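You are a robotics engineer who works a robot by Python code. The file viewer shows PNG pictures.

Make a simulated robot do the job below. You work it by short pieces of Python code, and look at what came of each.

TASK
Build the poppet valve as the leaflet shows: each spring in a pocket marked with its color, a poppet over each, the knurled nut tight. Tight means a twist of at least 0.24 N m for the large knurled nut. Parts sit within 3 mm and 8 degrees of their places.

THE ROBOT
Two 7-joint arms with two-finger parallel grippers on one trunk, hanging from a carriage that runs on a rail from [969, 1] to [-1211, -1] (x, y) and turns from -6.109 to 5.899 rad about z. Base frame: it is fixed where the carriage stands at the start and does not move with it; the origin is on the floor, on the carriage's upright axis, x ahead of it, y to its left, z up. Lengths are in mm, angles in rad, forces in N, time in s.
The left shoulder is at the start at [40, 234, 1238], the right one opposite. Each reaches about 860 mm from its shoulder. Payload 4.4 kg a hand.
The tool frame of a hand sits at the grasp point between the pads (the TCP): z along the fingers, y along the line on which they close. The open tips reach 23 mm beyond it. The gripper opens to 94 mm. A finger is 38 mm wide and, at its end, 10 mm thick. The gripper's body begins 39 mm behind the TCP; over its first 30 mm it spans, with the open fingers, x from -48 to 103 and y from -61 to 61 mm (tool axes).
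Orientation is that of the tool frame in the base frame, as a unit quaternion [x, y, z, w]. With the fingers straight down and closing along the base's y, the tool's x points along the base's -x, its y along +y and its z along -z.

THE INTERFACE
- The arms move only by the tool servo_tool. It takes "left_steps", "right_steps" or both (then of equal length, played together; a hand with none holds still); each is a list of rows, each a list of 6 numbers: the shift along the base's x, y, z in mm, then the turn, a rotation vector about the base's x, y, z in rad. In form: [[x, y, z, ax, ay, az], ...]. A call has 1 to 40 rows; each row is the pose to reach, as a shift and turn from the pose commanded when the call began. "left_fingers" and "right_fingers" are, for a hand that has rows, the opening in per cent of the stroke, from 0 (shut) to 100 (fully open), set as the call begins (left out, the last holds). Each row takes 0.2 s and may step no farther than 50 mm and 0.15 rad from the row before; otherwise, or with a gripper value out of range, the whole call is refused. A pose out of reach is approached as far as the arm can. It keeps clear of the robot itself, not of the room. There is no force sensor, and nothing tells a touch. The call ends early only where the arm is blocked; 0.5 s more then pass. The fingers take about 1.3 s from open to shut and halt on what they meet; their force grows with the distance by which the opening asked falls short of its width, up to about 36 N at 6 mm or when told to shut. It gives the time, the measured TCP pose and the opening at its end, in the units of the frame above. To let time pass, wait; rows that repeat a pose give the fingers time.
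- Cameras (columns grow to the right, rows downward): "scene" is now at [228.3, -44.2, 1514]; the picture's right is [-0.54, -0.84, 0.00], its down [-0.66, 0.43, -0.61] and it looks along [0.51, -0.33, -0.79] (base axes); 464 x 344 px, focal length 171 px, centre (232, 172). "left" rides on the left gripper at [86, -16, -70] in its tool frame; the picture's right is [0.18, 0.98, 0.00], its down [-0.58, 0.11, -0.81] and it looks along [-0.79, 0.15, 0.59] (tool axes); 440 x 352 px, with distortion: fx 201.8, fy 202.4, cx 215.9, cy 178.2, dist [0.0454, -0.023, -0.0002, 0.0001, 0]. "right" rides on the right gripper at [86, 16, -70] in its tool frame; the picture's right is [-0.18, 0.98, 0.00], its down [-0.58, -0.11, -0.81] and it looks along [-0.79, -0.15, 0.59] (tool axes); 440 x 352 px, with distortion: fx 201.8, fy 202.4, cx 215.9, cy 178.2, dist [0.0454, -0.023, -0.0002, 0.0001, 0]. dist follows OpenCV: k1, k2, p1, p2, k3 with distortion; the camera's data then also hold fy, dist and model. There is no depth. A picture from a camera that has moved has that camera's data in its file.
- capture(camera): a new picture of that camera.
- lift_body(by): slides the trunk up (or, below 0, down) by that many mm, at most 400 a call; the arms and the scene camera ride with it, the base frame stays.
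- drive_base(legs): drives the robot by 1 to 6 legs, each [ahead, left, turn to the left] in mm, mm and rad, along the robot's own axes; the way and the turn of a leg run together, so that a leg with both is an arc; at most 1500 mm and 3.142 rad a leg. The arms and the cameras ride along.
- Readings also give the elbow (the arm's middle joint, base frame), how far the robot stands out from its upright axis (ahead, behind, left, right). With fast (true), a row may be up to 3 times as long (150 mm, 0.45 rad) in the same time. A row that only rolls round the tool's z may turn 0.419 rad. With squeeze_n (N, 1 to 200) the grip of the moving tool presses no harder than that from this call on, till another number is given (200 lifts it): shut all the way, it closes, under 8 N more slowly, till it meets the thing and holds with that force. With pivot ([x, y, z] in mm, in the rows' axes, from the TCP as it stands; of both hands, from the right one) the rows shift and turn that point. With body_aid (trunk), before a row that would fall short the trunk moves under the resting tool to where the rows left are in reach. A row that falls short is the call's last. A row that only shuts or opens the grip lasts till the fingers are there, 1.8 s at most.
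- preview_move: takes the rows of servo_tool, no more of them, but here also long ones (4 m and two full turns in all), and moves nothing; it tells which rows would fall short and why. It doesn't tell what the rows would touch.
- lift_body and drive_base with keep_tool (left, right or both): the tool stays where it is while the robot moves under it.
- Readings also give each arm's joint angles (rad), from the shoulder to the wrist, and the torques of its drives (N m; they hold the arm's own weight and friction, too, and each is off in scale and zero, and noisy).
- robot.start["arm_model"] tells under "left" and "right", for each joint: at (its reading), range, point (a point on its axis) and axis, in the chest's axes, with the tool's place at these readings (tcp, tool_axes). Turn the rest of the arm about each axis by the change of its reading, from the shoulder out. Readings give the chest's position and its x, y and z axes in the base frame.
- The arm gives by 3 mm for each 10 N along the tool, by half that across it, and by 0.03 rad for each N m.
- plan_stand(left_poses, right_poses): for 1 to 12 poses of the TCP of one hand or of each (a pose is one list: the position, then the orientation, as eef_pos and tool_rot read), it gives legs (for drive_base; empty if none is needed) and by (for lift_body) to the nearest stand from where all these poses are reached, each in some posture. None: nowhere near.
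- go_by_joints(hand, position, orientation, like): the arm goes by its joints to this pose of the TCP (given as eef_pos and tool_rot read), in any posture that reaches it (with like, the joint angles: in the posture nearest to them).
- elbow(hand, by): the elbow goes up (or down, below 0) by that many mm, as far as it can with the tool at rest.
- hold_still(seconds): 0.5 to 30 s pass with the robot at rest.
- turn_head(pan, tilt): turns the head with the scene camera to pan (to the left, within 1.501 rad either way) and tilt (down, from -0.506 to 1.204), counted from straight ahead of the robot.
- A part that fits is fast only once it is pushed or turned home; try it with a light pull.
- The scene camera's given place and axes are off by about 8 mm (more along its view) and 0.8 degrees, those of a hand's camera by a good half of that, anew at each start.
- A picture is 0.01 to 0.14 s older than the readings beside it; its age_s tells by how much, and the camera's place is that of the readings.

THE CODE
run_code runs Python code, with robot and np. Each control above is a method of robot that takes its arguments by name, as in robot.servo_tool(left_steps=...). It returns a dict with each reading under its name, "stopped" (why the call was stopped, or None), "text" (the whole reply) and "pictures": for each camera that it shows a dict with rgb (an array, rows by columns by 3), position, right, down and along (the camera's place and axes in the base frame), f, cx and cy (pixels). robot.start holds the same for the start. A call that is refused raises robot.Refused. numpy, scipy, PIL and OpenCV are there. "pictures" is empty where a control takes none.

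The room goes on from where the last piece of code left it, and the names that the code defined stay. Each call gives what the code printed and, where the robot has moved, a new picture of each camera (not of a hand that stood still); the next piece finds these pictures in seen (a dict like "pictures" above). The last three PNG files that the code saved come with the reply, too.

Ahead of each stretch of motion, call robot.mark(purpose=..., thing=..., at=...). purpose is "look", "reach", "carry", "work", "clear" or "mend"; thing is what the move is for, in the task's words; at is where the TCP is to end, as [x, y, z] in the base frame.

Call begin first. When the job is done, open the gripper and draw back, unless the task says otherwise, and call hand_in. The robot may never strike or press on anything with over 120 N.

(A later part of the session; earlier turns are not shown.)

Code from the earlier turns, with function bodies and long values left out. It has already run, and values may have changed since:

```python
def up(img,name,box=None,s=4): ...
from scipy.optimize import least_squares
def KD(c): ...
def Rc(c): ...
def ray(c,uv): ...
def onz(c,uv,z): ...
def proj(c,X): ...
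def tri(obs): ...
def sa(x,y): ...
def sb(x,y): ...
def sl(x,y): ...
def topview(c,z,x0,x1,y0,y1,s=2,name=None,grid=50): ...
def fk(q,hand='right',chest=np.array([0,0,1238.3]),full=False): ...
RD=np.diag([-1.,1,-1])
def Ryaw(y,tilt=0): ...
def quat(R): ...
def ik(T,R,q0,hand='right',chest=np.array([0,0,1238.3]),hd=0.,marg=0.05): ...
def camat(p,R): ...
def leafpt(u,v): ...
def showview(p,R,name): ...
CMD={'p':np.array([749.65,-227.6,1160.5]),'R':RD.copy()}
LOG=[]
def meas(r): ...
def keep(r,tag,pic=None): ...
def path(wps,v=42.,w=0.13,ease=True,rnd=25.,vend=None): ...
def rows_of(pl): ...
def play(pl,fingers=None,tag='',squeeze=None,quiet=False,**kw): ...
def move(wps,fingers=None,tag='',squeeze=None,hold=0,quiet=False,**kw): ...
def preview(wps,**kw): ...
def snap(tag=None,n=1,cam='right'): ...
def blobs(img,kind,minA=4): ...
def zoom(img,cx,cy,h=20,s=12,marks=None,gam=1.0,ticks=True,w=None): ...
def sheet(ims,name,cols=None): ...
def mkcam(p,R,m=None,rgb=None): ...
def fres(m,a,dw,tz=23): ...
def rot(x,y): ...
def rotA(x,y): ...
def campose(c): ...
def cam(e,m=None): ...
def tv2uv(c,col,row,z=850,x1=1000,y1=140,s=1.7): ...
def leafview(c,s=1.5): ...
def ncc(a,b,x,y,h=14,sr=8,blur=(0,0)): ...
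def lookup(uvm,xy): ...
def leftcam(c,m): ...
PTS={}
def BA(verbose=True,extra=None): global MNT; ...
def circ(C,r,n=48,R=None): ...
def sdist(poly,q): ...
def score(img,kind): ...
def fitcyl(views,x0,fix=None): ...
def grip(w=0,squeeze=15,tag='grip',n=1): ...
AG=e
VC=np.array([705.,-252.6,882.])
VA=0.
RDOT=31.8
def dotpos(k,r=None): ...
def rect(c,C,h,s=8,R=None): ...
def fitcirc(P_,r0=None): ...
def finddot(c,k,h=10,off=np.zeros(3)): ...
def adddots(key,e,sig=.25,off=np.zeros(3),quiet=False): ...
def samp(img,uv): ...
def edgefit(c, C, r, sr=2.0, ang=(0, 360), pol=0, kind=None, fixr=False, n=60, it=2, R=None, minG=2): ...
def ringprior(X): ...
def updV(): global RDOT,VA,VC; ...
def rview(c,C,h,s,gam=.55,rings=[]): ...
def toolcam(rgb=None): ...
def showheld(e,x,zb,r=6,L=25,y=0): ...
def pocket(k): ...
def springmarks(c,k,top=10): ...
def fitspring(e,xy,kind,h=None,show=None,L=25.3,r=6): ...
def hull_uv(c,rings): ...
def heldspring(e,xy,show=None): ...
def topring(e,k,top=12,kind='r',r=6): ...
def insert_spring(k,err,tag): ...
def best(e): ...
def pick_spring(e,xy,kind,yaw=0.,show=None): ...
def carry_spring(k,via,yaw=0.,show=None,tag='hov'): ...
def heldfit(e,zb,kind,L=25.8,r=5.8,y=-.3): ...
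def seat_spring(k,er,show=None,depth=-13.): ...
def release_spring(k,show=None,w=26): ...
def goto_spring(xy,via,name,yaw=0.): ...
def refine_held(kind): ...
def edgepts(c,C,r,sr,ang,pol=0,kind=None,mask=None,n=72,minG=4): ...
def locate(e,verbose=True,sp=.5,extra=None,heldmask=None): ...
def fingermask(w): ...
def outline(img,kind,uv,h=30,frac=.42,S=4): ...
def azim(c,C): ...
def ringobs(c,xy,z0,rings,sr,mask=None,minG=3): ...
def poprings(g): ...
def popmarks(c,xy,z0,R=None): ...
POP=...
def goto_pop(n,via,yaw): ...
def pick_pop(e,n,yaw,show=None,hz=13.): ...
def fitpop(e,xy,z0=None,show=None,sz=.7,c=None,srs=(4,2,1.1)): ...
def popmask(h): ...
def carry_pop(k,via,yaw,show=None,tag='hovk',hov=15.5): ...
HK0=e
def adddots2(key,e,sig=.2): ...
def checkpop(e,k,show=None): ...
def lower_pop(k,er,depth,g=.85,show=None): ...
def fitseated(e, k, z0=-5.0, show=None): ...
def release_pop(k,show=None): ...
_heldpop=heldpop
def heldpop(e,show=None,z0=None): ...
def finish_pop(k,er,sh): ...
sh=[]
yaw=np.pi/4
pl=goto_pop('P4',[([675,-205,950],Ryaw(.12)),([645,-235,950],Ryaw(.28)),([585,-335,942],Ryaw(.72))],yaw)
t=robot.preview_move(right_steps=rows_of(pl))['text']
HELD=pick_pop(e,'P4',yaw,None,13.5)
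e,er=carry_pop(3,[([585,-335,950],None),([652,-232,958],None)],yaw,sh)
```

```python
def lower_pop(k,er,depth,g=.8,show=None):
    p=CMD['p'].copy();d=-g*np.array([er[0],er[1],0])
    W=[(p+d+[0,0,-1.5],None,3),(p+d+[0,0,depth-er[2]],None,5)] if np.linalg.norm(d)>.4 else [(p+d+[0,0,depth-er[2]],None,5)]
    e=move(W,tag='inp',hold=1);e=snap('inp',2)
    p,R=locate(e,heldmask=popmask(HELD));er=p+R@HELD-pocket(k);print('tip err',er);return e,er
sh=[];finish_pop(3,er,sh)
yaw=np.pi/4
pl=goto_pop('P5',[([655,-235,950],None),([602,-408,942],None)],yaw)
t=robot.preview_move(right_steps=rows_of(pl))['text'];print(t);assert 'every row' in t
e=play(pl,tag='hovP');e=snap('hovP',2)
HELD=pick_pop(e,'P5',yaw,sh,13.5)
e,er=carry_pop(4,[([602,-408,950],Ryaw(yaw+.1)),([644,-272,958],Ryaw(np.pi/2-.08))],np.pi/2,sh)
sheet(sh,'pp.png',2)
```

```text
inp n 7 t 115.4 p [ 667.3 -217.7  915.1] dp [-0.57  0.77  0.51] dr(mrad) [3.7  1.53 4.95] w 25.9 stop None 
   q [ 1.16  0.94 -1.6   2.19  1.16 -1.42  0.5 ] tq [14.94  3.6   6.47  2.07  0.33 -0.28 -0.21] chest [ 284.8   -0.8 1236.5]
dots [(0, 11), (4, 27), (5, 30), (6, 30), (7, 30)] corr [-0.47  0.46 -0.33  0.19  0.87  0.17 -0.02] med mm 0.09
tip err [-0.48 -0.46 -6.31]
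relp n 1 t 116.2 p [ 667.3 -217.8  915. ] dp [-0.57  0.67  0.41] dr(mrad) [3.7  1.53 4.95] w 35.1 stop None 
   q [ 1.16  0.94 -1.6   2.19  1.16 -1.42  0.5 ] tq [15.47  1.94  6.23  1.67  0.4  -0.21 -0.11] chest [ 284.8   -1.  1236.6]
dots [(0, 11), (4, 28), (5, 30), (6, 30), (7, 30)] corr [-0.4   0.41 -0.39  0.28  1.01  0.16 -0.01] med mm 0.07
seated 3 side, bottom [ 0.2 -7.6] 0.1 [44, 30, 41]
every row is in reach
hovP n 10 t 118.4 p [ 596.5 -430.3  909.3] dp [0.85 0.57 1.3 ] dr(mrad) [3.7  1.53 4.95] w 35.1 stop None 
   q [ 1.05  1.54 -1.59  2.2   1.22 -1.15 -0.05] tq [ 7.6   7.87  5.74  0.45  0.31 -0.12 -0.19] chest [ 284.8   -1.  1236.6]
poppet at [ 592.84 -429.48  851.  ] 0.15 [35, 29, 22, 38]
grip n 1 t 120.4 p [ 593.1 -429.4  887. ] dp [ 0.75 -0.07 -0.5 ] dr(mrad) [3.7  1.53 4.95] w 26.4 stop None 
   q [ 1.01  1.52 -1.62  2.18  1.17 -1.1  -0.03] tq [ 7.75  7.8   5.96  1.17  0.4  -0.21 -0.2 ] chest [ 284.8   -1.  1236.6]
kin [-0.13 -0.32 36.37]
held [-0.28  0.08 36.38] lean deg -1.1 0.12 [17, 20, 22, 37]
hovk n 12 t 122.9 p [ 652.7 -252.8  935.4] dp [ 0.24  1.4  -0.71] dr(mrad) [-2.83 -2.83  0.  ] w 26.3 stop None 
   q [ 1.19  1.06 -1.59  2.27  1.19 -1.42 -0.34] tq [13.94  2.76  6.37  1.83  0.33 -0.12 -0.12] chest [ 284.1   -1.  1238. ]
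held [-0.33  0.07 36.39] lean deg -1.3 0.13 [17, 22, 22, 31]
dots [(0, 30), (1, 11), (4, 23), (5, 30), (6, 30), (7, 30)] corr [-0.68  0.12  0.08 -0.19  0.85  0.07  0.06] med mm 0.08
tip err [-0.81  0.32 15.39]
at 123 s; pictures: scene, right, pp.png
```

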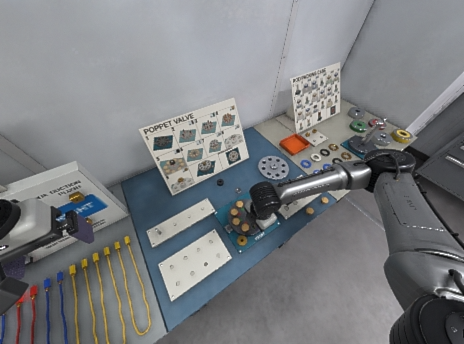

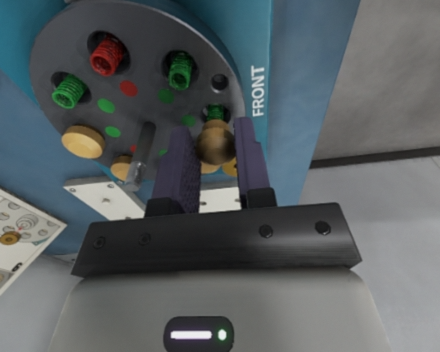

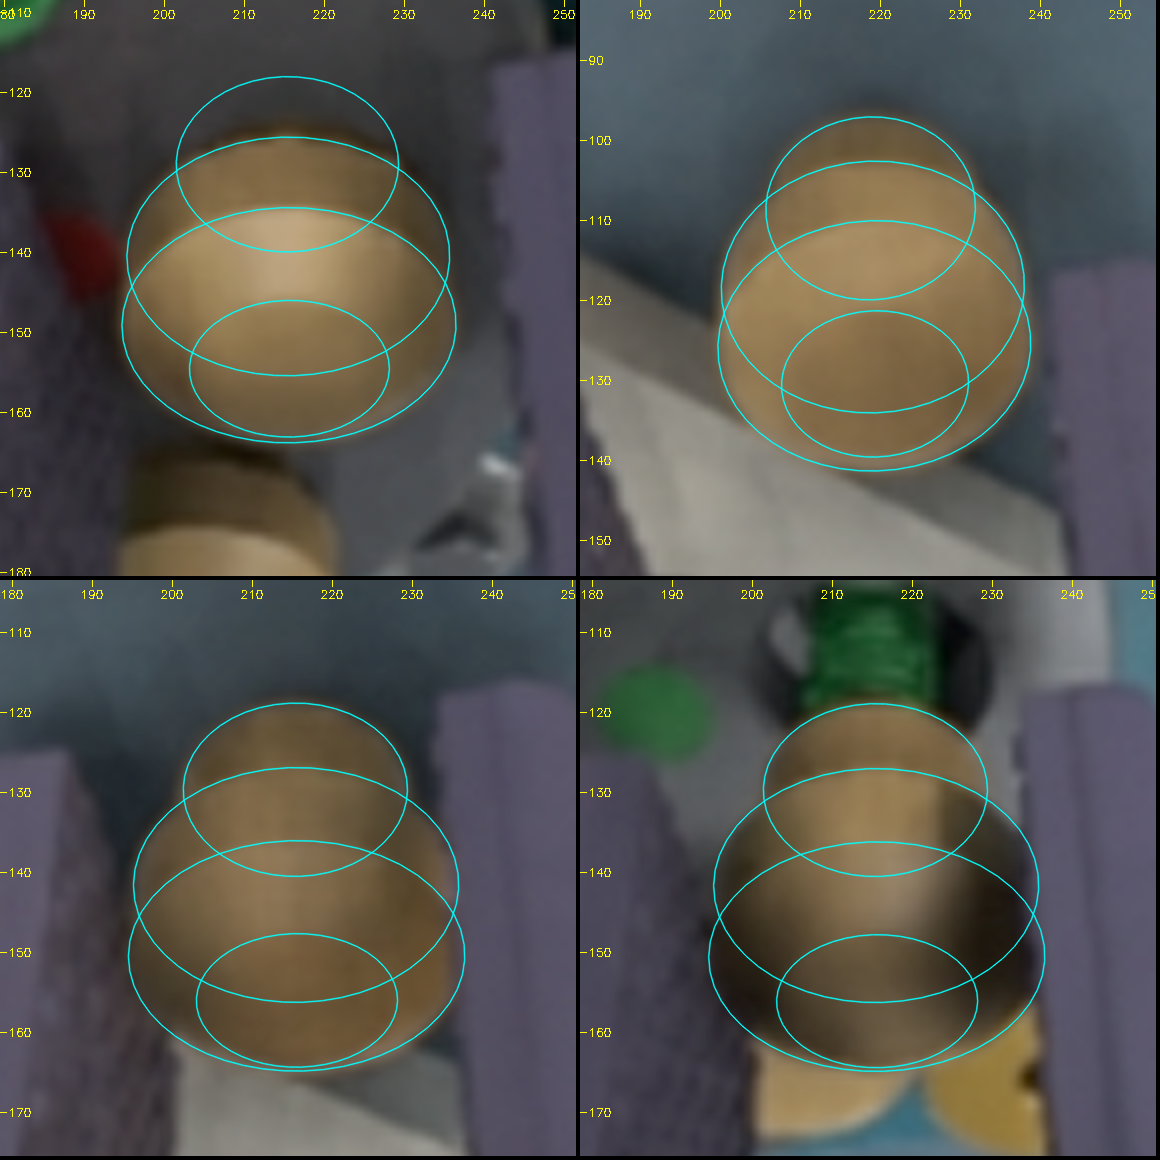

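```python
sh=[];finish_pop(4,er,sh)
yaw=np.pi/4;POP['P6']=(583.8,-488)
pl=goto_pop('P6',[([645,-280,950],Ryaw(np.pi/2-.1)),([590,-465,942],Ryaw(yaw+.06))],yaw)
t=robot.preview_move(right_steps=rows_of(pl))['text'];print(t);assert 'every row' in t
e=play(pl,tag='hovP');e=snap('hovP',2)
HELD=pick_pop(e,'P6',yaw,sh,13.5)
e,er=carry_pop(7,[([600,-468,950],None),([730,-308,958],None)],yaw,sh)
sheet(sh,'pp.png',2)
```

```text
inp n 7 t 124.4 p [ 652.5 -253.   913.2] dp [-0.57  1.44 -1.22] dr(mrad) [-2.83 -2.83  0.  ] w 26.3 stop None 
   q [ 1.15  1.05 -1.61  2.23  1.14 -1.39 -0.34] tq [13.56  3.85  6.26  2.23  0.27 -0.09 -0.11] chest [ 284.1   -1.  1238. ]
dots [(0, 30), (1, 12), (5, 27), (6, 30), (7, 30)] corr [-0.67  0.24 -0.04 -0.19  1.02  0.44  0.06] med mm 0.09
tip err [-0.27  0.11 -6.57]
relp n 1 t 125.2 p [ 652.6 -253.2  913.3] dp [-0.47  1.24 -1.12] dr(mrad) [-1.41 -1.41  0.  ] w 35.2 stop None 
   q [ 1.15  1.05 -1.61  2.23  1.14 -1.38 -0.34] tq [14.24  3.25  6.43  1.82  0.4  -0.16 -0.17] chest [ 284.2   -1.  1238. ]
dots [(0, 30), (1, 11), (5, 27), (6, 30), (7, 30)] corr [-0.25  0.3  -0.31 -0.15  1.4   0.3   0.08] med mm 0.08
seated 4 side, bottom [ 0.33 -7.12] 0.11 [41, 27, 37]
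every row is in reach
hovP n 11 t 127.6 p [ 585.2 -486.9  906.5] dp [ 1.4  1.1 -1.5] dr(mrad) [1.85 0.77 3.11] w 35.2 stop None 
   q [ 1.01  1.64 -1.58  2.12  1.28 -1.06 -0.23] tq [ 6.33  8.4   5.99  1.03  0.29 -0.26 -0.11] chest [ 284.2   -1.  1238. ]
poppet at [ 585.15 -489.32  851.  ] 0.11 [47, 29, 22, 37]
grip n 1 t 129.7 p [ 585.6 -488.2  887.1] dp [ 0.81  1.12 -0.4 ] dr(mrad) [3.69 1.53 0.49] w 26.6 stop None 
   q [ 0.98  1.61 -1.6   2.08  1.25 -1.02 -0.23] tq [ 6.94  9.08  5.94  0.38  0.37 -0.22 -0.15] chest [ 284.2   -1.  1238. ]
kin [ 0.12 -0.31 36.2 ]
held [ 0.3   0.01 36.2 ] lean deg -1.2 0.1 [18, 22, 22, 33]
hovk n 12 t 132.5 p [ 741.2 -289.2  936.8] dp [0.65 0.96 0.87] dr(mrad) [3.69 1.53 0.49] w 26.6 stop None 
   q [ 1.23  1.01 -1.54  1.97  1.3  -1.4   0.18] tq [16.26  3.35  7.37  0.94  0.44 -0.12 -0.17] chest [ 284.1   -1.1 1238.1]
held [ 0.29  0.08 36.2 ] lean deg -1.3 0.11 [16, 20, 22, 30]
dots [(1, 30), (2, 30), (3, 30), (4, 30), (5, 30), (6, 30), (7, 22)] corr [ 0.51  1.11  0.59 -0.88 -0.4   0.54  0.07] med mm 0.08
tip err [ 0.7   1.51 16.43]
at 132 s; pictures: scene, right, pp.png
```

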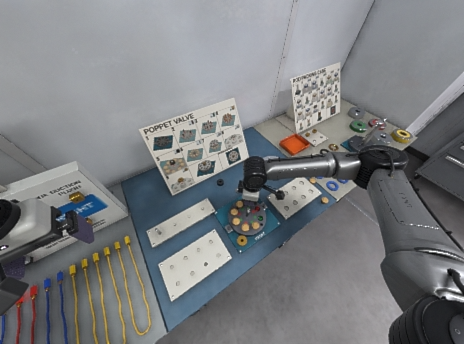

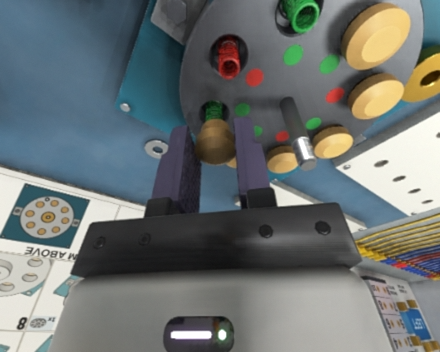

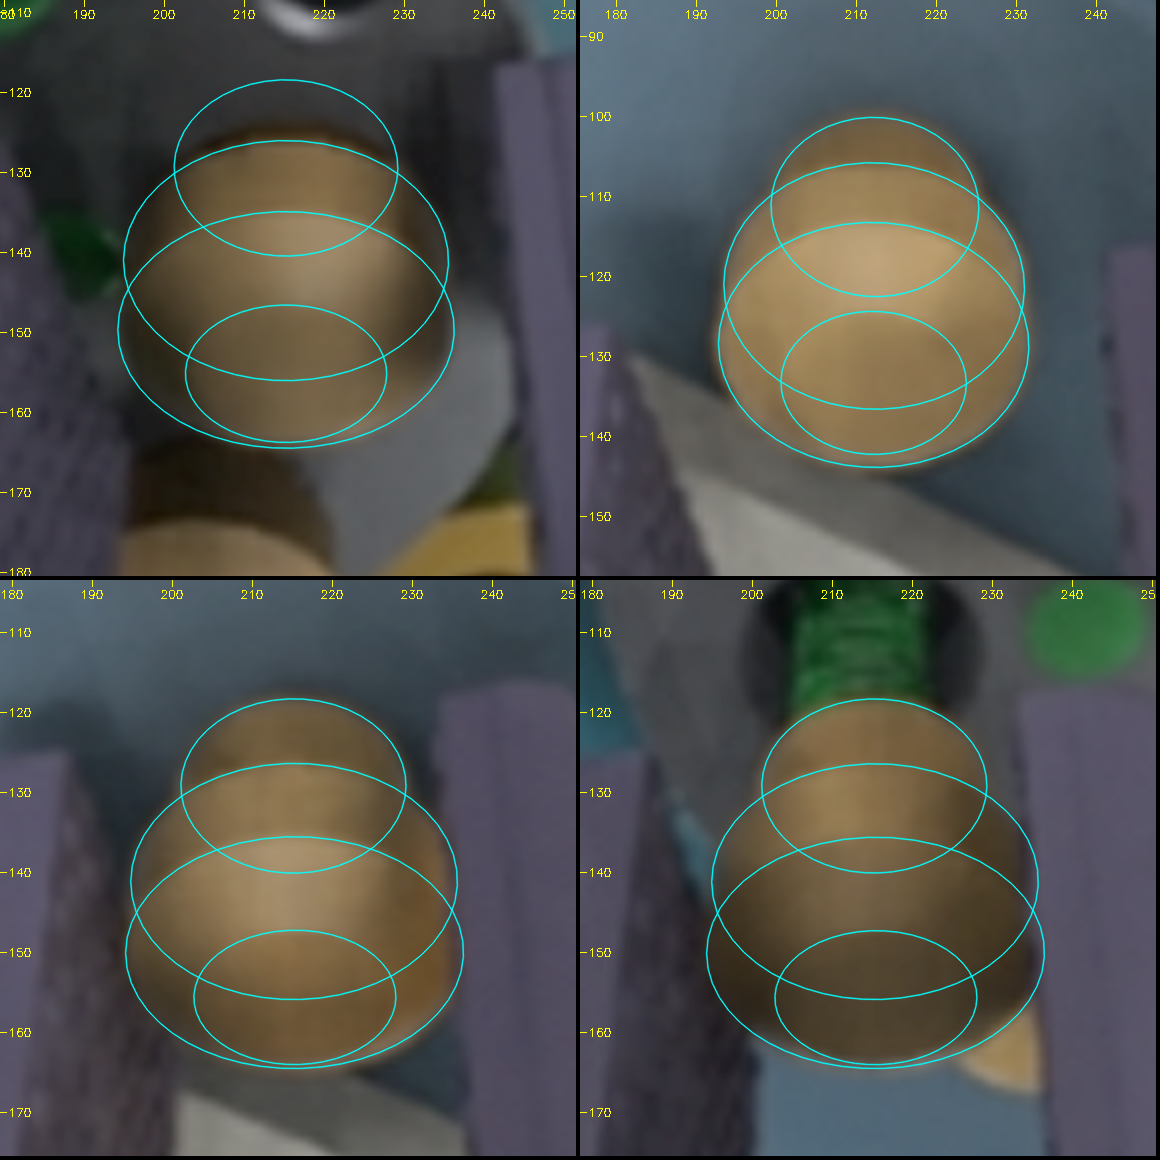

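```python
sh=[];finish_pop(7,er,sh)
yaw=0.;POP['P8']=(681,-617)
pl=goto_pop('P8',[([737,-320,950],Ryaw(np.pi/4-.08)),([686,-592,942],Ryaw(yaw+.05))],yaw)
t=robot.preview_move(right_steps=rows_of(pl))['text'];print(t);assert 'every row' in t
e=play(pl,tag='hovP');e=snap('hovP',2)
print(fitpop(e,POP['P8'],show=sh))
sheet(sh,'pp.png',2)
```

```text
inp n 7 t 134.1 p [ 740.5 -290.2  914.5] dp [0.47 1.09 1.29] dr(mrad) [ 2.61 -1.08  3.11] w 26.6 stop None 
   q [ 1.19  1.   -1.55  1.94  1.26 -1.36  0.18] tq [16.25  3.34  7.09  0.88  0.42 -0.11 -0.13] chest [ 284.2   -1.  1238.1]
dots [(1, 30), (2, 30), (3, 30), (4, 30), (5, 30), (6, 30)] corr [ 0.    0.48  0.44 -0.4   0.27 -0.05  0.1 ] med mm 0.08
tip err [-0.26 -0.31 -6.54]
relp n 1 t 135.1 p [ 740.5 -290.2  914.3] dp [0.47 1.09 1.09] dr(mrad) [ 2.61 -1.08  3.11] w 35.2 stop None 
   q [ 1.19  1.   -1.55  1.94  1.26 -1.36  0.18] tq [16.7   3.24  7.3   1.25  0.43 -0.21 -0.14] chest [ 284.2   -1.  1238.1]
dots [(1, 29), (2, 30), (3, 30), (4, 30), (5, 30), (6, 30)] corr [-0.03  0.5   0.36 -0.59  0.21 -0.13  0.09] med mm 0.09
seated 7 side, bottom [ 0.14 -7.93] 0.14 [33, 30, 32]
every row is in reach
hovP n 12 t 137.7 p [ 679.5 -616.4  908.5] dp [-1.5  0.6  0.5] dr(mrad) [-2.  0.  2.] w 35.2 stop None 
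   q [ 1.03  1.48 -1.46  1.54  1.53 -1.14  0.06] tq [10.44  9.81  7.22 -0.75  0.33 -0.16 -0.1 ] chest [ 284.1   -1.  1238.1]
(array([ 680.86, -615.93,  851.  ]), np.float64(0.11), [46, 27, 22, 36])
at 138 s; pictures: scene, right, pp.png
```

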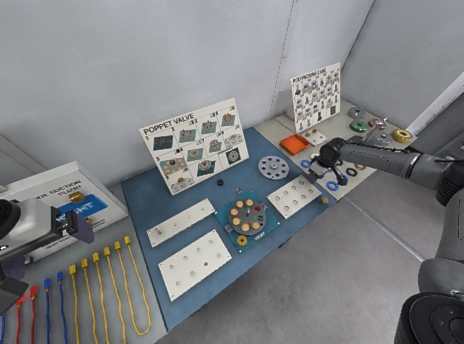

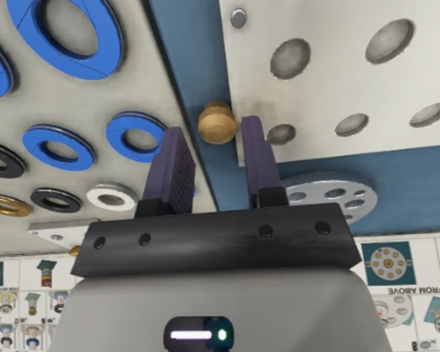

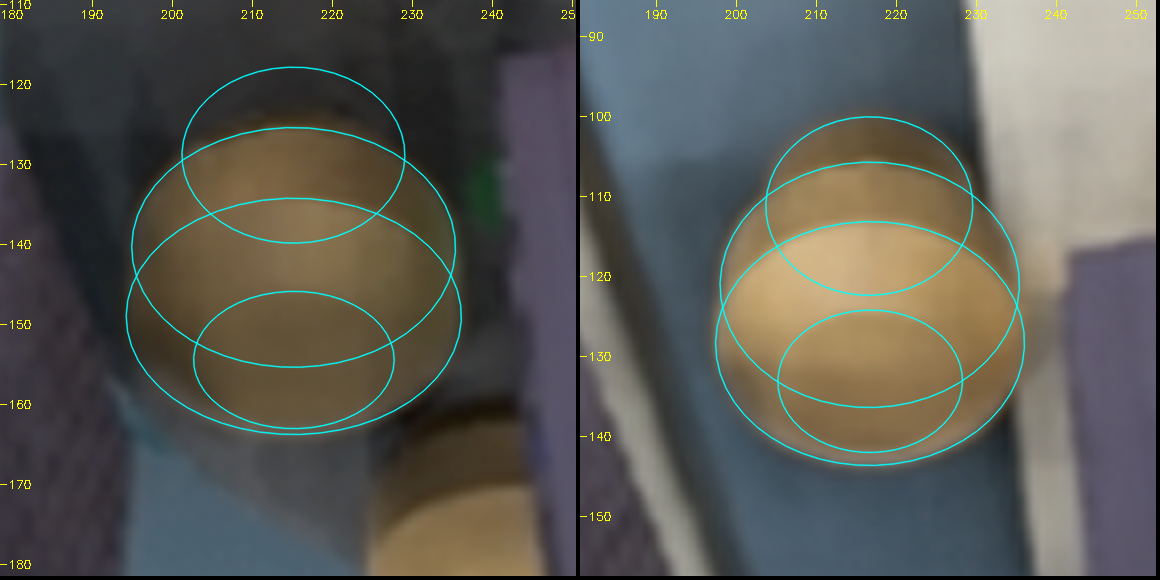

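```python
sh=[]
HELD=pick_pop(e,'P8',yaw,sh,13.5)
e,er=carry_pop(6,[([683,-590,950],None),([703,-328,958],None)],yaw,sh)
sheet(sh[1:],'pp.png',2)
```

```text
poppet at [ 680.86 -615.93  851.  ] 0.11 [46, 27, 22, 36]
grip n 1 t 139.6 p [ 681.2 -614.8  887.4] dp [ 0.07  0.9  -0.1 ] dr(mrad) [-4.  0.  2.] w 25.8 stop None 
   q [ 0.99  1.45 -1.47  1.51  1.52 -1.09  0.06] tq [10.46 10.12  6.94 -0.95  0.4  -0.19 -0.12] chest [ 284.2   -1.  1238.1]
kin [ 0.33 -0.29 36.46]
held [ 1.49 -0.   36.44] lean deg -0.9 0.12 [17, 20, 22, 31]
hovk n 13 t 142.6 p [ 705.5 -304.4  934.3] dp [ 0.32  0.84 -1.87] dr(mrad) [-4.  0.  2.] w 25.8 stop None 
   q [ 1.17  1.1  -1.51  2.08  1.26 -1.4   0.99] tq [15.11  3.12  7.18  1.25  0.48 -0.27 -0.1 ] chest [ 284.6   -1.6 1239.1]
held [ 1.58 -0.02 36.41] lean deg -1.0 0.11 [17, 19, 22, 35]
dots [(0, 30), (1, 30), (2, 30), (3, 30), (4, 21), (5, 30), (6, 19)] corr [-0.17  0.23 -0.7  -0.12  0.17  0.35  0.09] med mm 0.08
tip err [-0.29  0.2  14.11]
at 143 s; pictures: scene, right, pp.png
```

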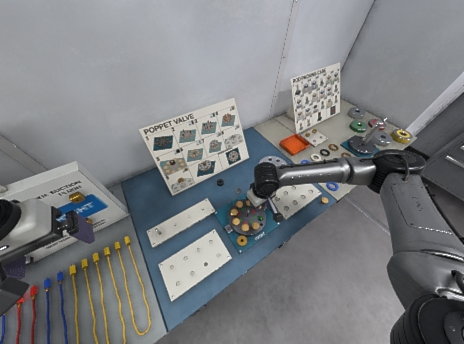

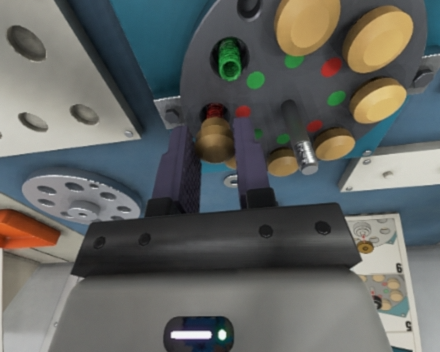

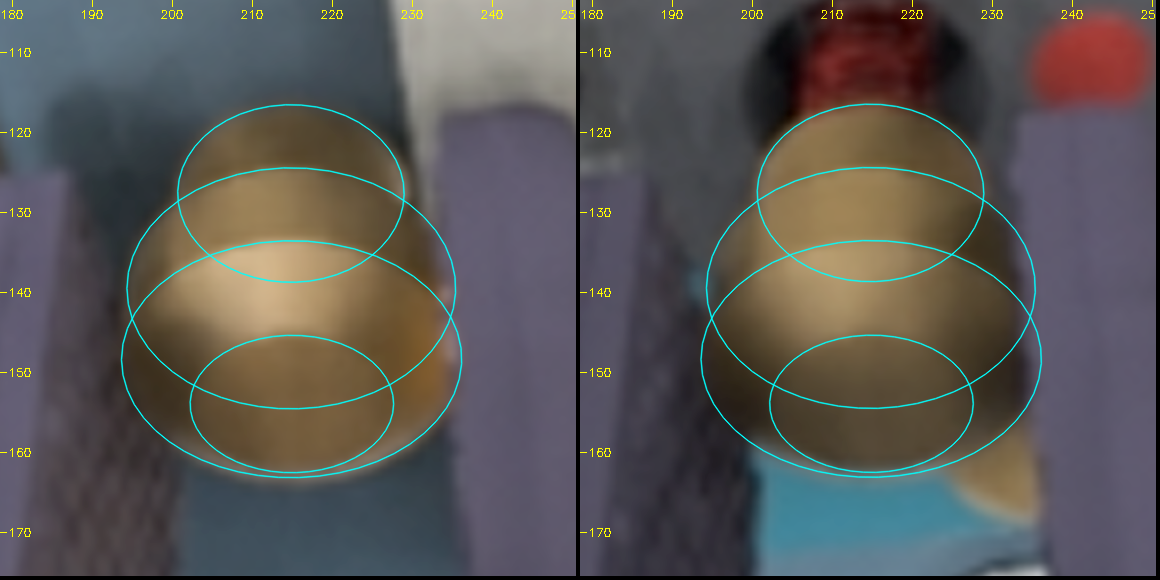

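```python
sh=[];finish_pop(6,er,sh)
yaw=-np.pi/4;POP['P7']=(582.5,-579.5)
pl=goto_pop('P7',[([695,-330,950],Ryaw(-.08)),([592,-558,942],Ryaw(yaw+.05))],yaw)
t=robot.preview_move(right_steps=rows_of(pl))['text'];print(t);assert 'every row' in t
e=play(pl,tag='hovP');e=snap('hovP',2)
HELD=pick_pop(e,'P7',yaw,sh,13.5)
e,er=carry_pop(5,[([590,-552,950],None),([661,-312,958],None)],yaw,sh)
sheet(sh,'pp.png',2)
```

```text
inp n 7 t 144.0 p [ 705.7 -304.9  916.2] dp [0.3  0.5  0.43] dr(mrad) [-4.  0.  2.] w 25.8 stop None 
   q [ 1.13  1.09 -1.52  2.05  1.23 -1.36  0.98] tq [14.54  3.72  7.2   1.23  0.44 -0.07 -0.16] chest [ 284.6   -1.4 1239. ]
dots [(0, 30), (1, 30), (2, 30), (3, 30), (4, 18), (5, 30)] corr [ 0.23 -0.01 -0.15 -1.04 -0.06  0.9   0.09] med mm 0.09
tip err [ 0.68 -0.22 -4.86]
Traceback (most recent call last):
  File "code76", line 2, in <module>
    sh=[];finish_pop(6,er,sh)
          ~~~~~~~~~~^^^^^^^^^
  File "code71", line 4, in finish_pop
    assert er[2]<-5
           ^^^^^^^^
AssertionError
at 144 s; pictures: scene, right
```

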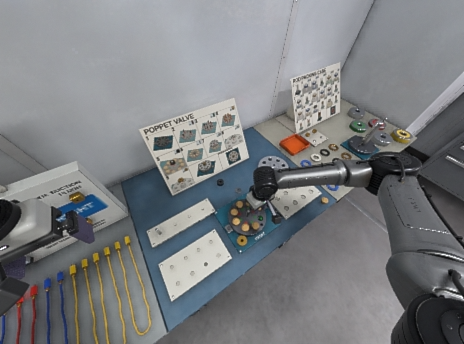

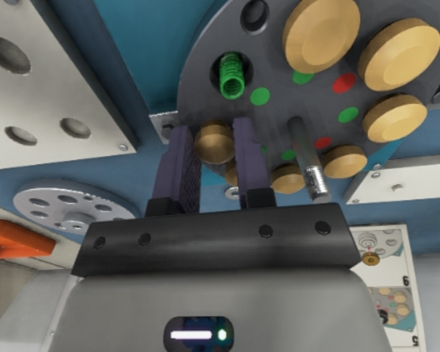

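```python
def finish_pop(k,er,sh):
    er=np.array([er[0],er[1],.5*er[2]+.5*(CMD['p']+CMD['R']@HELD-pocket(k))[2]])
    e,er=lower_pop(k,er,-6.3,g=.75)
    assert er[2]<-4.5
    x=release_pop(k,sh);assert abs(x[0])<1.6 and -9<x[1]<-6
x=release_pop(6,sh);assert abs(x[0])<1.6 and -9<x[1]<-6
yaw=-np.pi/4;POP['P7']=(582.5,-579.5)
pl=goto_pop('P7',[([695,-330,950],Ryaw(-.08)),([592,-558,942],Ryaw(yaw+.05))],yaw)
t=robot.preview_move(right_steps=rows_of(pl))['text'];print(t);assert 'every row' in t
e=play(pl,tag='hovP');e=snap('hovP',2)
HELD=pick_pop(e,'P7',yaw,sh,13.5)
e,er=carry_pop(5,[([590,-552,950],None),([661,-312,958],None)],yaw,sh)
sheet(sh,'pp.png',2)
```

```text
relp n 1 t 144.8 p [ 705.7 -305.   916.1] dp [0.3  0.4  0.33] dr(mrad) [-4.  0.  2.] w 34.9 stop None 
   q [ 1.13  1.09 -1.52  2.05  1.23 -1.36  0.98] tq [14.78  4.14  6.99  1.28  0.42 -0.15 -0.13] chest [ 284.6   -1.5 1239. ]
dots [(0, 30), (1, 30), (2, 30), (3, 30), (4, 18), (5, 30)] corr [ 0.27 -0.03 -0.23 -0.6   0.64  0.48  0.09] med mm 0.09
seated 6 side, bottom [ 0.01 -6.55] 0.15 [45, 30, 33]
every row is in reach
hovP n 12 t 147.4 p [ 582.9 -579.9  907.2] dp [ 0.4 -0.4 -0.8] dr(mrad) [0.   0.   1.36] w 34.9 stop None 
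   q [ 1.03  1.7  -1.59  1.89  1.45 -1.02  1.01] tq [ 5.63  9.54  6.36 -0.66  0.32 -0.09 -0.12] chest [ 285.1   -0.  1234.3]
poppet at [ 583.18 -579.78  851.  ] 0.18 [41, 29, 22, 35]
grip n 1 t 149.5 p [ 584.3 -578.4  887.8] dp [1.   1.12 0.3 ] dr(mrad) [-3.7   1.53  1.36] w 25.9 stop None 
   q [ 1.    1.67 -1.62  1.87  1.43 -0.97  1.02] tq [ 6.04  9.76  6.47 -0.67  0.42 -0.16 -0.14] chest [ 285.    -0.1 1234.3]
kin [-0.28 -0.7  36.48]
held [ 0.16  0.03 36.47] lean deg -0.8 0.12 [13, 18, 22, 31]
hovk n 13 t 152.5 p [ 666.4 -290.7  935.8] dp [-0.95 -0.71 -0.41] dr(mrad) [-3.7   1.53  1.36] w 25.9 stop None 
   q [ 1.14  1.13 -1.52  2.2   1.22 -1.41  1.88] tq [14.04  4.05  6.73  1.65  0.47 -0.15 -0.17] chest [ 284.    -0.3 1239.5]
held [ 0.3   0.03 36.47] lean deg -0.9 0.13 [16, 20, 21, 30]
dots [(0, 30), (1, 30), (2, 30), (3, 19), (4, 19), (5, 19), (6, 9), (7, 29)] corr [-0.14 -0.24 -0.04 -0.16 -0.03 -0.31  0.03] med mm 0.08
tip err [-0.51 -0.39 15.46]
at 152 s; pictures: scene, right, pp.png
```

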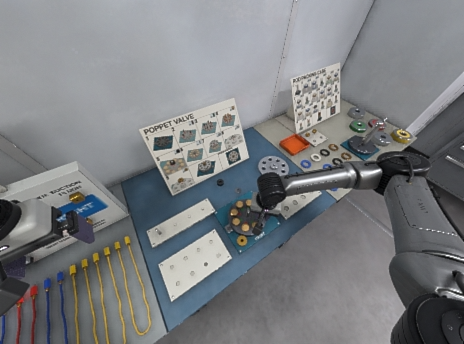

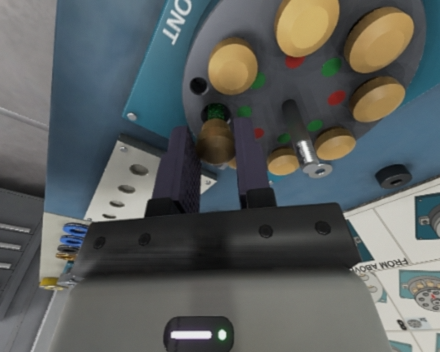

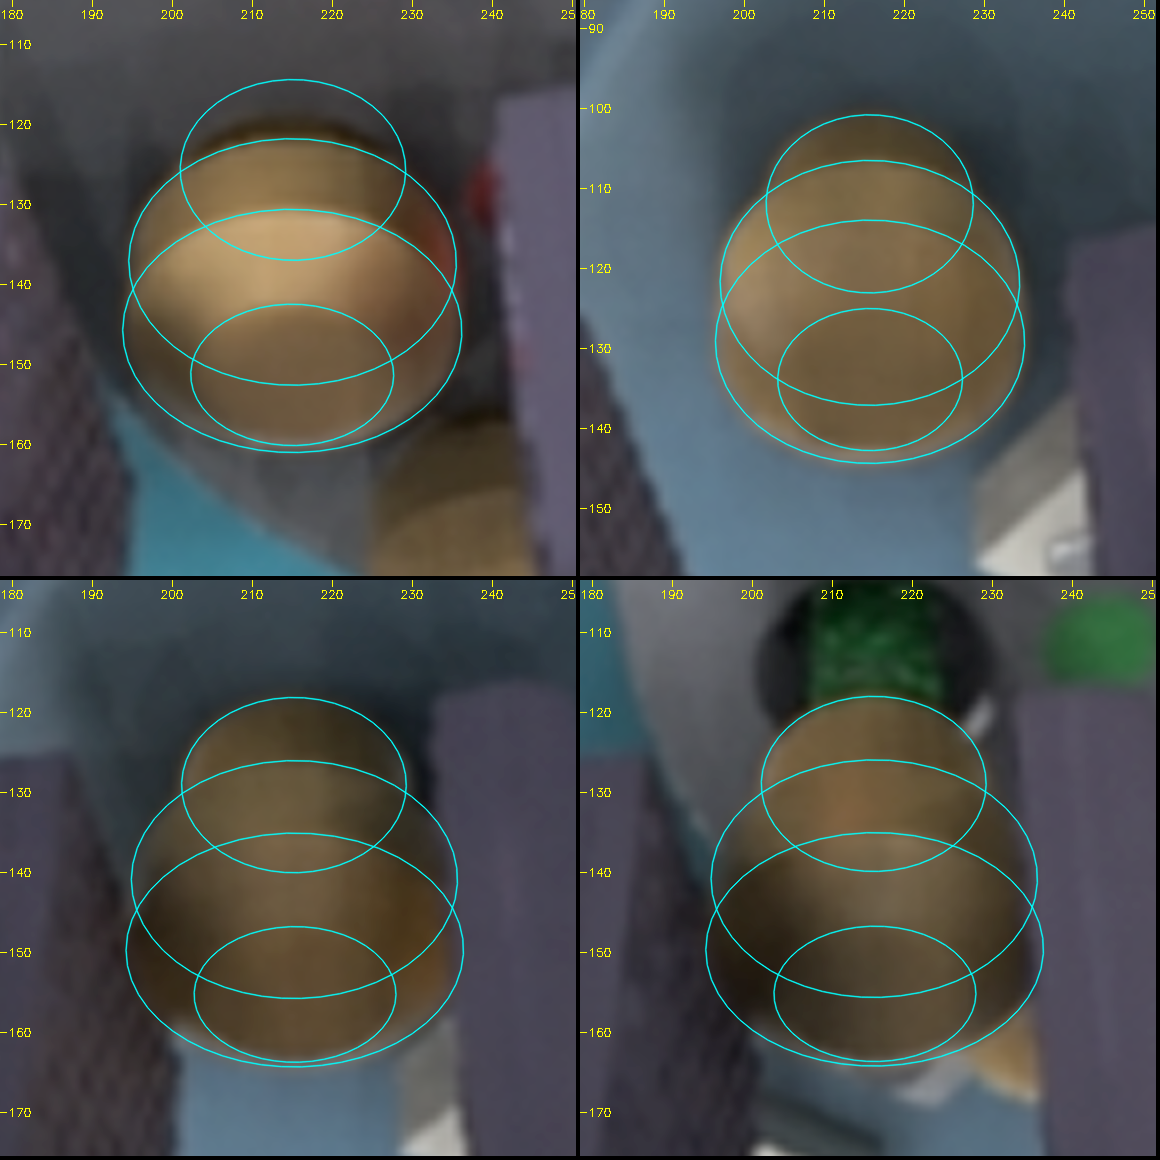

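```python
sh=[];finish_pop(5,er,sh);sheet(sh,'pp.png')
n=0
for i,l in enumerate(LOG):
    if l['tag']=='hovk' and l['pic'] is not None and l is not HK0: print(i,adddots2('v%d'%i,l),end='; ')
xba=BA(False,ringprior);updV();RPOC=RDOT*52.6/31.8;print(PTS['spc'],PTS['popB2'])
PH=np.array([644.,-278.5,VC[2]]);ims=[]
for i,l in enumerate(LOG):
    if l['pic'] is None or l['tag'] not in('H3','H4','hov','hovk'): continue
    c=cam(l);uv=proj(c,PH)
    if 15<uv[0]<425 and 15<uv[1]<200 and (PH-c['position'])@c['along']>30 and not fingermask(l['w'])[int(uv[1]),int(uv[0])]:
        if 'ba' not in l: locate(l,False);c=cam(l)
        ims.append(rview(c,PH,10,12));print(i,l['tag'],round(azim(c,PH)),end='; ')
sheet(ims,'ph.png',5)
```

```text
inp n 7 t 153.9 p [ 668.1 -289.2  914.5] dp [0.36 0.51 0.07] dr(mrad) [-3.7   1.53  1.36] w 25.9 stop None 
   q [ 1.1   1.12 -1.54  2.17  1.18 -1.37  1.88] tq [13.5   3.78  6.57  1.61  0.22 -0.06 -0.11] chest [ 283.9   -0.2 1239.4]
dots [(0, 30), (1, 30), (2, 30), (3, 17), (4, 17), (7, 24)] corr [-0.09 -0.18 -0.04  0.04  0.51  0.    0.02] med mm 0.08
tip err [ 0.32  0.29 -6.37]
relp n 1 t 154.9 p [ 668.1 -289.1  914.4] dp [ 0.36  0.61 -0.03] dr(mrad) [-3.7   1.53  1.36] w 34.9 stop None 
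   q [ 1.1   1.12 -1.54  2.17  1.18 -1.37  1.88] tq [13.5   4.44  6.6   1.6   0.36 -0.19 -0.14] chest [ 284.    -0.2 1239.4]
dots [(0, 30), (1, 30), (2, 30), (3, 17), (4, 17), (7, 24)] corr [-0.11 -0.14  0.01 -0.    0.22  0.42  0.03] med mm 0.08
seated 5 side, bottom [-0.46 -7.1 ] 0.13 [41, 28, 38]
118 4; 129 4; 140 4; 151 4; 162 5; 173 4; 184 3; 
mount [  7.35   0.48  -4.32  -1.94  -3.94 -11.41  17.89   2.43] sd [0.24 0.19 0.28 0.95 1.12 1.12 0.18 0.29] left [ 1.88  2.59 -2.61  1.16 -3.49  2.63] rms 0.4471627050104489
VC [ 704.36 -253.74  884.08] RDOT 31.18623586497757 VA -0.0010891475852002341
[ 910.88 -255.12  866.63] [ 876.44 -381.53  871.25]
15 H3 -162; 17 H4 -163; 39 hov 132; 50 hov 153; 61 hov 175; 72 hov 109; 105 hovk 42; 118 hovk 74; 129 hovk 110; 140 hovk 172; 151 hovk -97; 184 hovk 115;
at 155 s; pictures: scene, right, pp.png, ph.png
```

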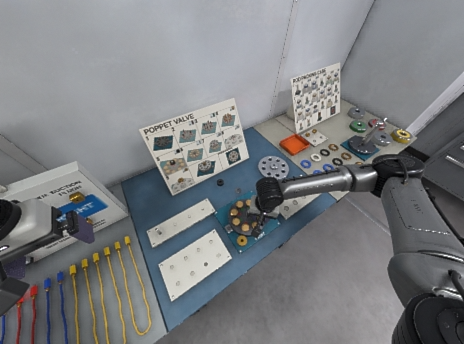

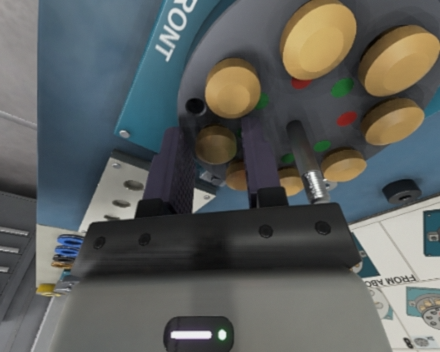

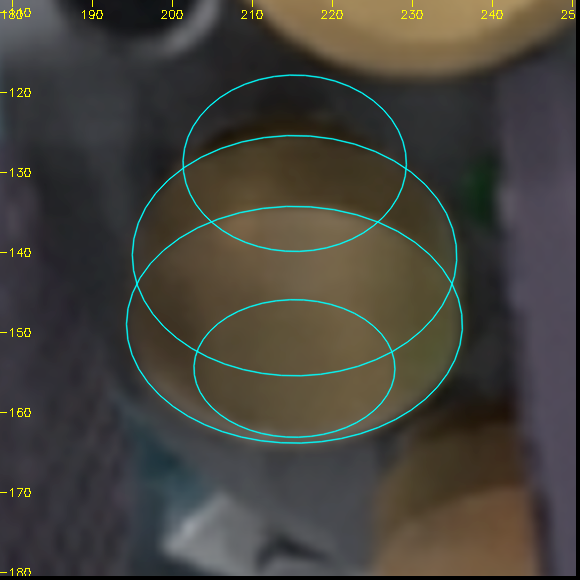

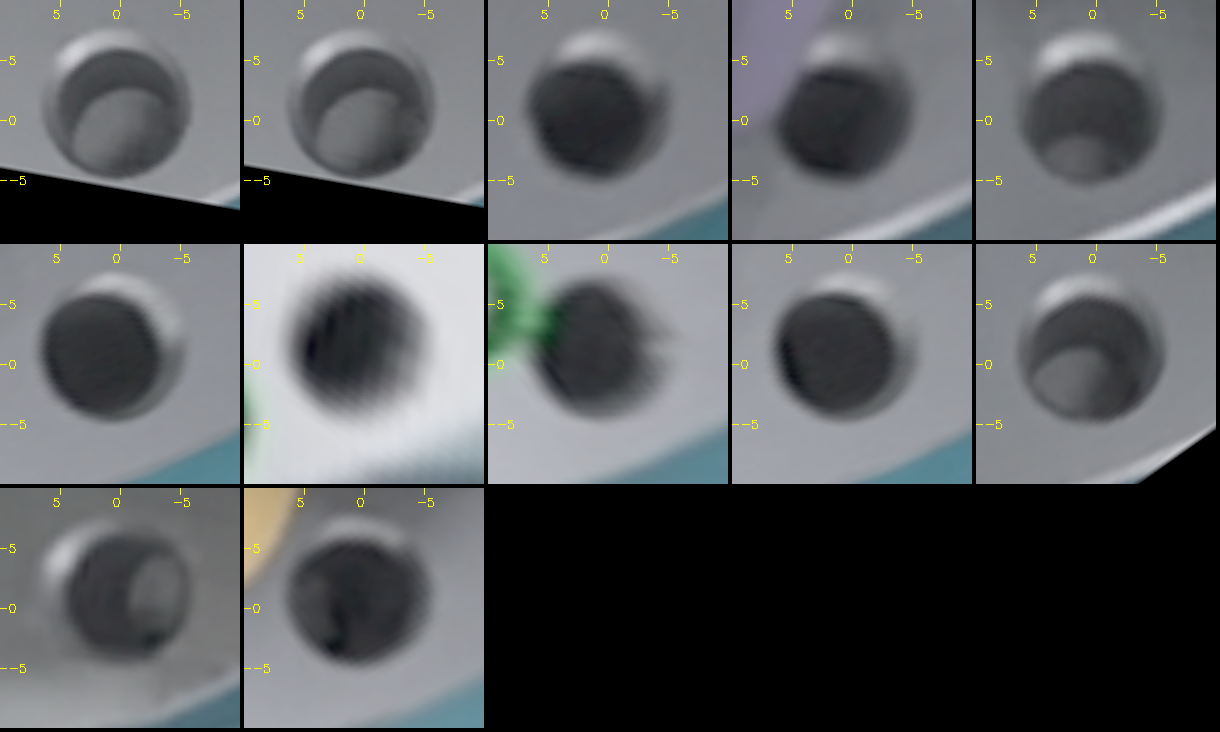

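```python
PH=VC+64*np.array([np.cos(np.radians(202.5)+VA),np.sin(np.radians(202.5)+VA),0]);print(PH)
ZT=851.6
def fitpart(e,xy,z0,rings,show=None,c=None,srs=(2.5,1.5,1.),h=40,s_=8,mask=None,minG=3):
    c=c or cam(e);x=np.array(xy[:2],float);mk=fingermask(e['w']) if mask is None else mask
    for sr in srs:
        ob=ringobs(c,x,z0,rings,sr,mk,minG)
        f=lambda x:np.concatenate([(np.linalg.norm(onz(c,U,z0+h_)[:,:2]-x,axis=1)-rr)/.3 for (rr,h_,_,_),U in zip(rings,ob) if len(U)])
        s=least_squares(f,x,loss='cauchy',f_scale=1.);x=s.x
    per=[(len(U),round(float(np.median(np.linalg.norm(onz(c,U,z0+h_)[:,:2]-x,axis=1)-rr)),2)) if len(U) else 0 for (rr,h_,_,_),U in zip(rings,ob)]
    if show is not None: show.append(zoom(c['rgb'],*proj(c,[x[0],x[1],z0+np.mean([r[1] for r in rings])]),h,s_,gam=.6,marks=[(proj(c,circ([x[0],x[1],z0+h_],r)),(0,255,255),'l') for r,h_,_,_ in rings]))
    return np.r_[x,z0],round(.3*np.median(abs(s.fun)),2),per
def heldpart(e,rings,zb,show=None,x0=(0,-.1),**kw):
    x,m,per=fitpart(e,x0,-zb,rings,show,c=mkcam(np.zeros(3),RD,rgb=e['pic']['rgb']),**kw);h=RD.T@x;print('held',h,m,per);return h
SPR_=[(15.95,15,95,265),(5.42,15,0,360),(15.9,0,-70,70)]
sh=[];print(fitpart(AG,PTS['spc'],ZT,SPR_,sh))
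robot.mark(purpose="reach",thing="spacer",at=[911,-255,881])
p=CMD['p']
pl=path([([p[0],p[1],942],None,25),([695,-312,952],Ryaw(-.6)),([760,-305,950],Ryaw(-.35)),([910.8,-255.1,928],Ryaw(0)),([910.8,-255.1,902],None,25)]);pl+=[pl[-1]]
e=play(pl,fingers=42,tag='hovS');e=snap('hovS',2);HS=e
print(fitpart(e,PTS['spc'],ZT,SPR_,sh));sheet(sh,'pp.png')
```

```text
[ 645.21 -278.17  884.08]
(array([ 911.02, -255.1 ,  851.6 ]), np.float64(0.1), [(34, -0.1), (72, -0.1), (28, -0.3)])
hovS n 12 t 157.6 p [ 910.  -256.7  901.4] dp [-0.8 -1.6 -0.6] dr(mrad) [-6. -2.  2.] w 41.8 stop None 
   q [ 1.25  0.59 -1.53  1.21  1.37 -1.36  0.63] tq [23.47  1.56  7.12  0.43  0.27 -0.13 -0.11] chest [ 284.1   -0.2 1239.5]
(array([ 910.71, -254.25,  851.6 ]), np.float64(0.19), [(32, -0.15), (72, -0.1), (28, -0.11)])
at 158 s; pictures: scene, right, pp.png
```

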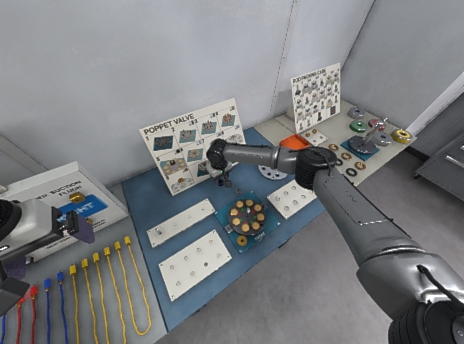

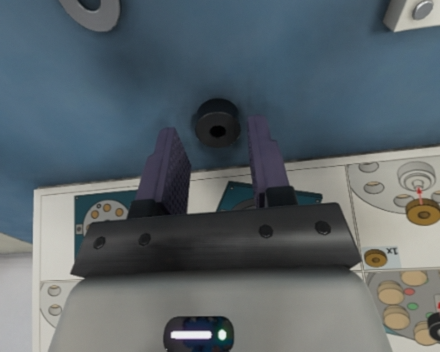

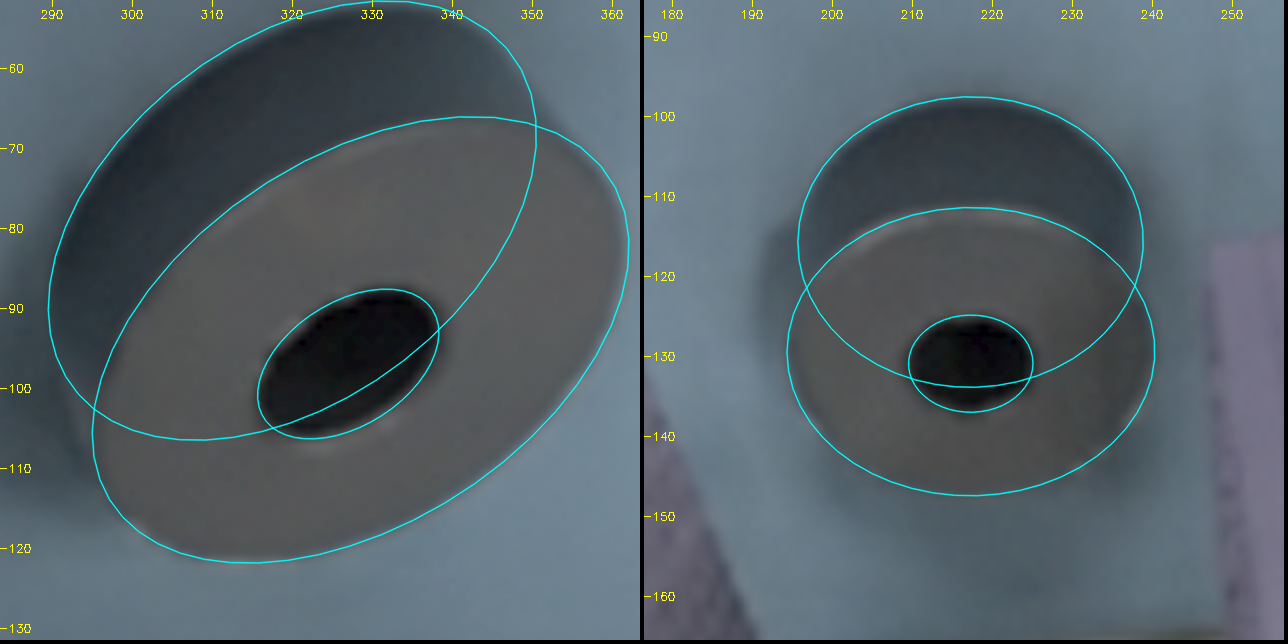

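```python
sh=[]
move([([910.9,-254.3,880.6],None,14)],tag='dn',hold=1,quiet=True)
e=grip(0,20);e=snap('gS',2);GS=e
HELD=heldpart(e,SPR_,best(e)[0][2]-ZT,sh)
STUDH=57.5
tg=VC+[0,0,STUDH+3]-RD@HELD
robot.mark(purpose="carry",thing="spacer",at=list(VC-RD@HELD))
p=CMD['p']
e=move([([p[0],p[1],910],None,25),([870,-255,965],None),(tg+[40,0,18],None),(tg+[0,0,16],None,25),(tg,None,12)],tag='hovS2',hold=1)
e=snap('hovS2',2);h=heldpart(e,SPR_,HELD[2],sh)
p,R=locate(e);er=p+R@h-VC;print('err',er)
c=cam(e);sh.append(zoom(c['rgb'],215,90,60,5,w=70,gam=.7,marks=[(proj(c,circ(VC+[0,0,z],4.7)),(0,255,0),'l') for z in(0,20,40,57.5)]+[(proj(c,circ(dotpos(k),5.35)),(255,255,0),'l') for k in range(8)]))
sheet(sh,'pp.png',2)
up(HS['pic']['rgb'][::-1,::-1],'l9.png',(0,70,110,200),7)
```

```text
grip n 1 t 159.9 p [ 911.1 -254.2  880.7] dp [0.2 0.1 0.1] dr(mrad) [-4.  0.  0.] w 30.9 stop None 
   q [ 1.23  0.57 -1.53  1.17  1.36 -1.33  0.62] tq [22.89  1.48  6.55  0.75  0.33 -0.15 -0.11] chest [ 284.    -0.2 1239.5]
held [ 0.31 -0.21 29.02] 0.29 [(16, -0.3), (72, 0.29), (22, -0.2)]
hovS2 n 11 t 162.3 p [ 703.1 -253.4  972.9] dp [-1.57  0.13 -0.71] dr(mrad) [-4.  0.  0.] w 30.8 stop None 
   q [ 1.26  1.01 -1.53  2.14  1.32 -1.48  1.14] tq [15.85  2.5   7.52  1.39  0.31 -0.1  -0.18] chest [ 283.9   -0.2 1239.8]
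held [ 0.21 -0.05 29.02] 0.36 [(16, -0.62), (65, 0.27), (22, -0.05)]
dots [(1, 30), (2, 30), (3, 25), (4, 22), (5, 30), (6, 30), (7, 30)] corr [-0.27 -0.32  0.04 -0.12  0.78 -0.03  0.  ] med mm 0.09
err [-0.68 -0.13 60.01]
at 162 s; pictures: scene, right, pp.png, l9.png
```

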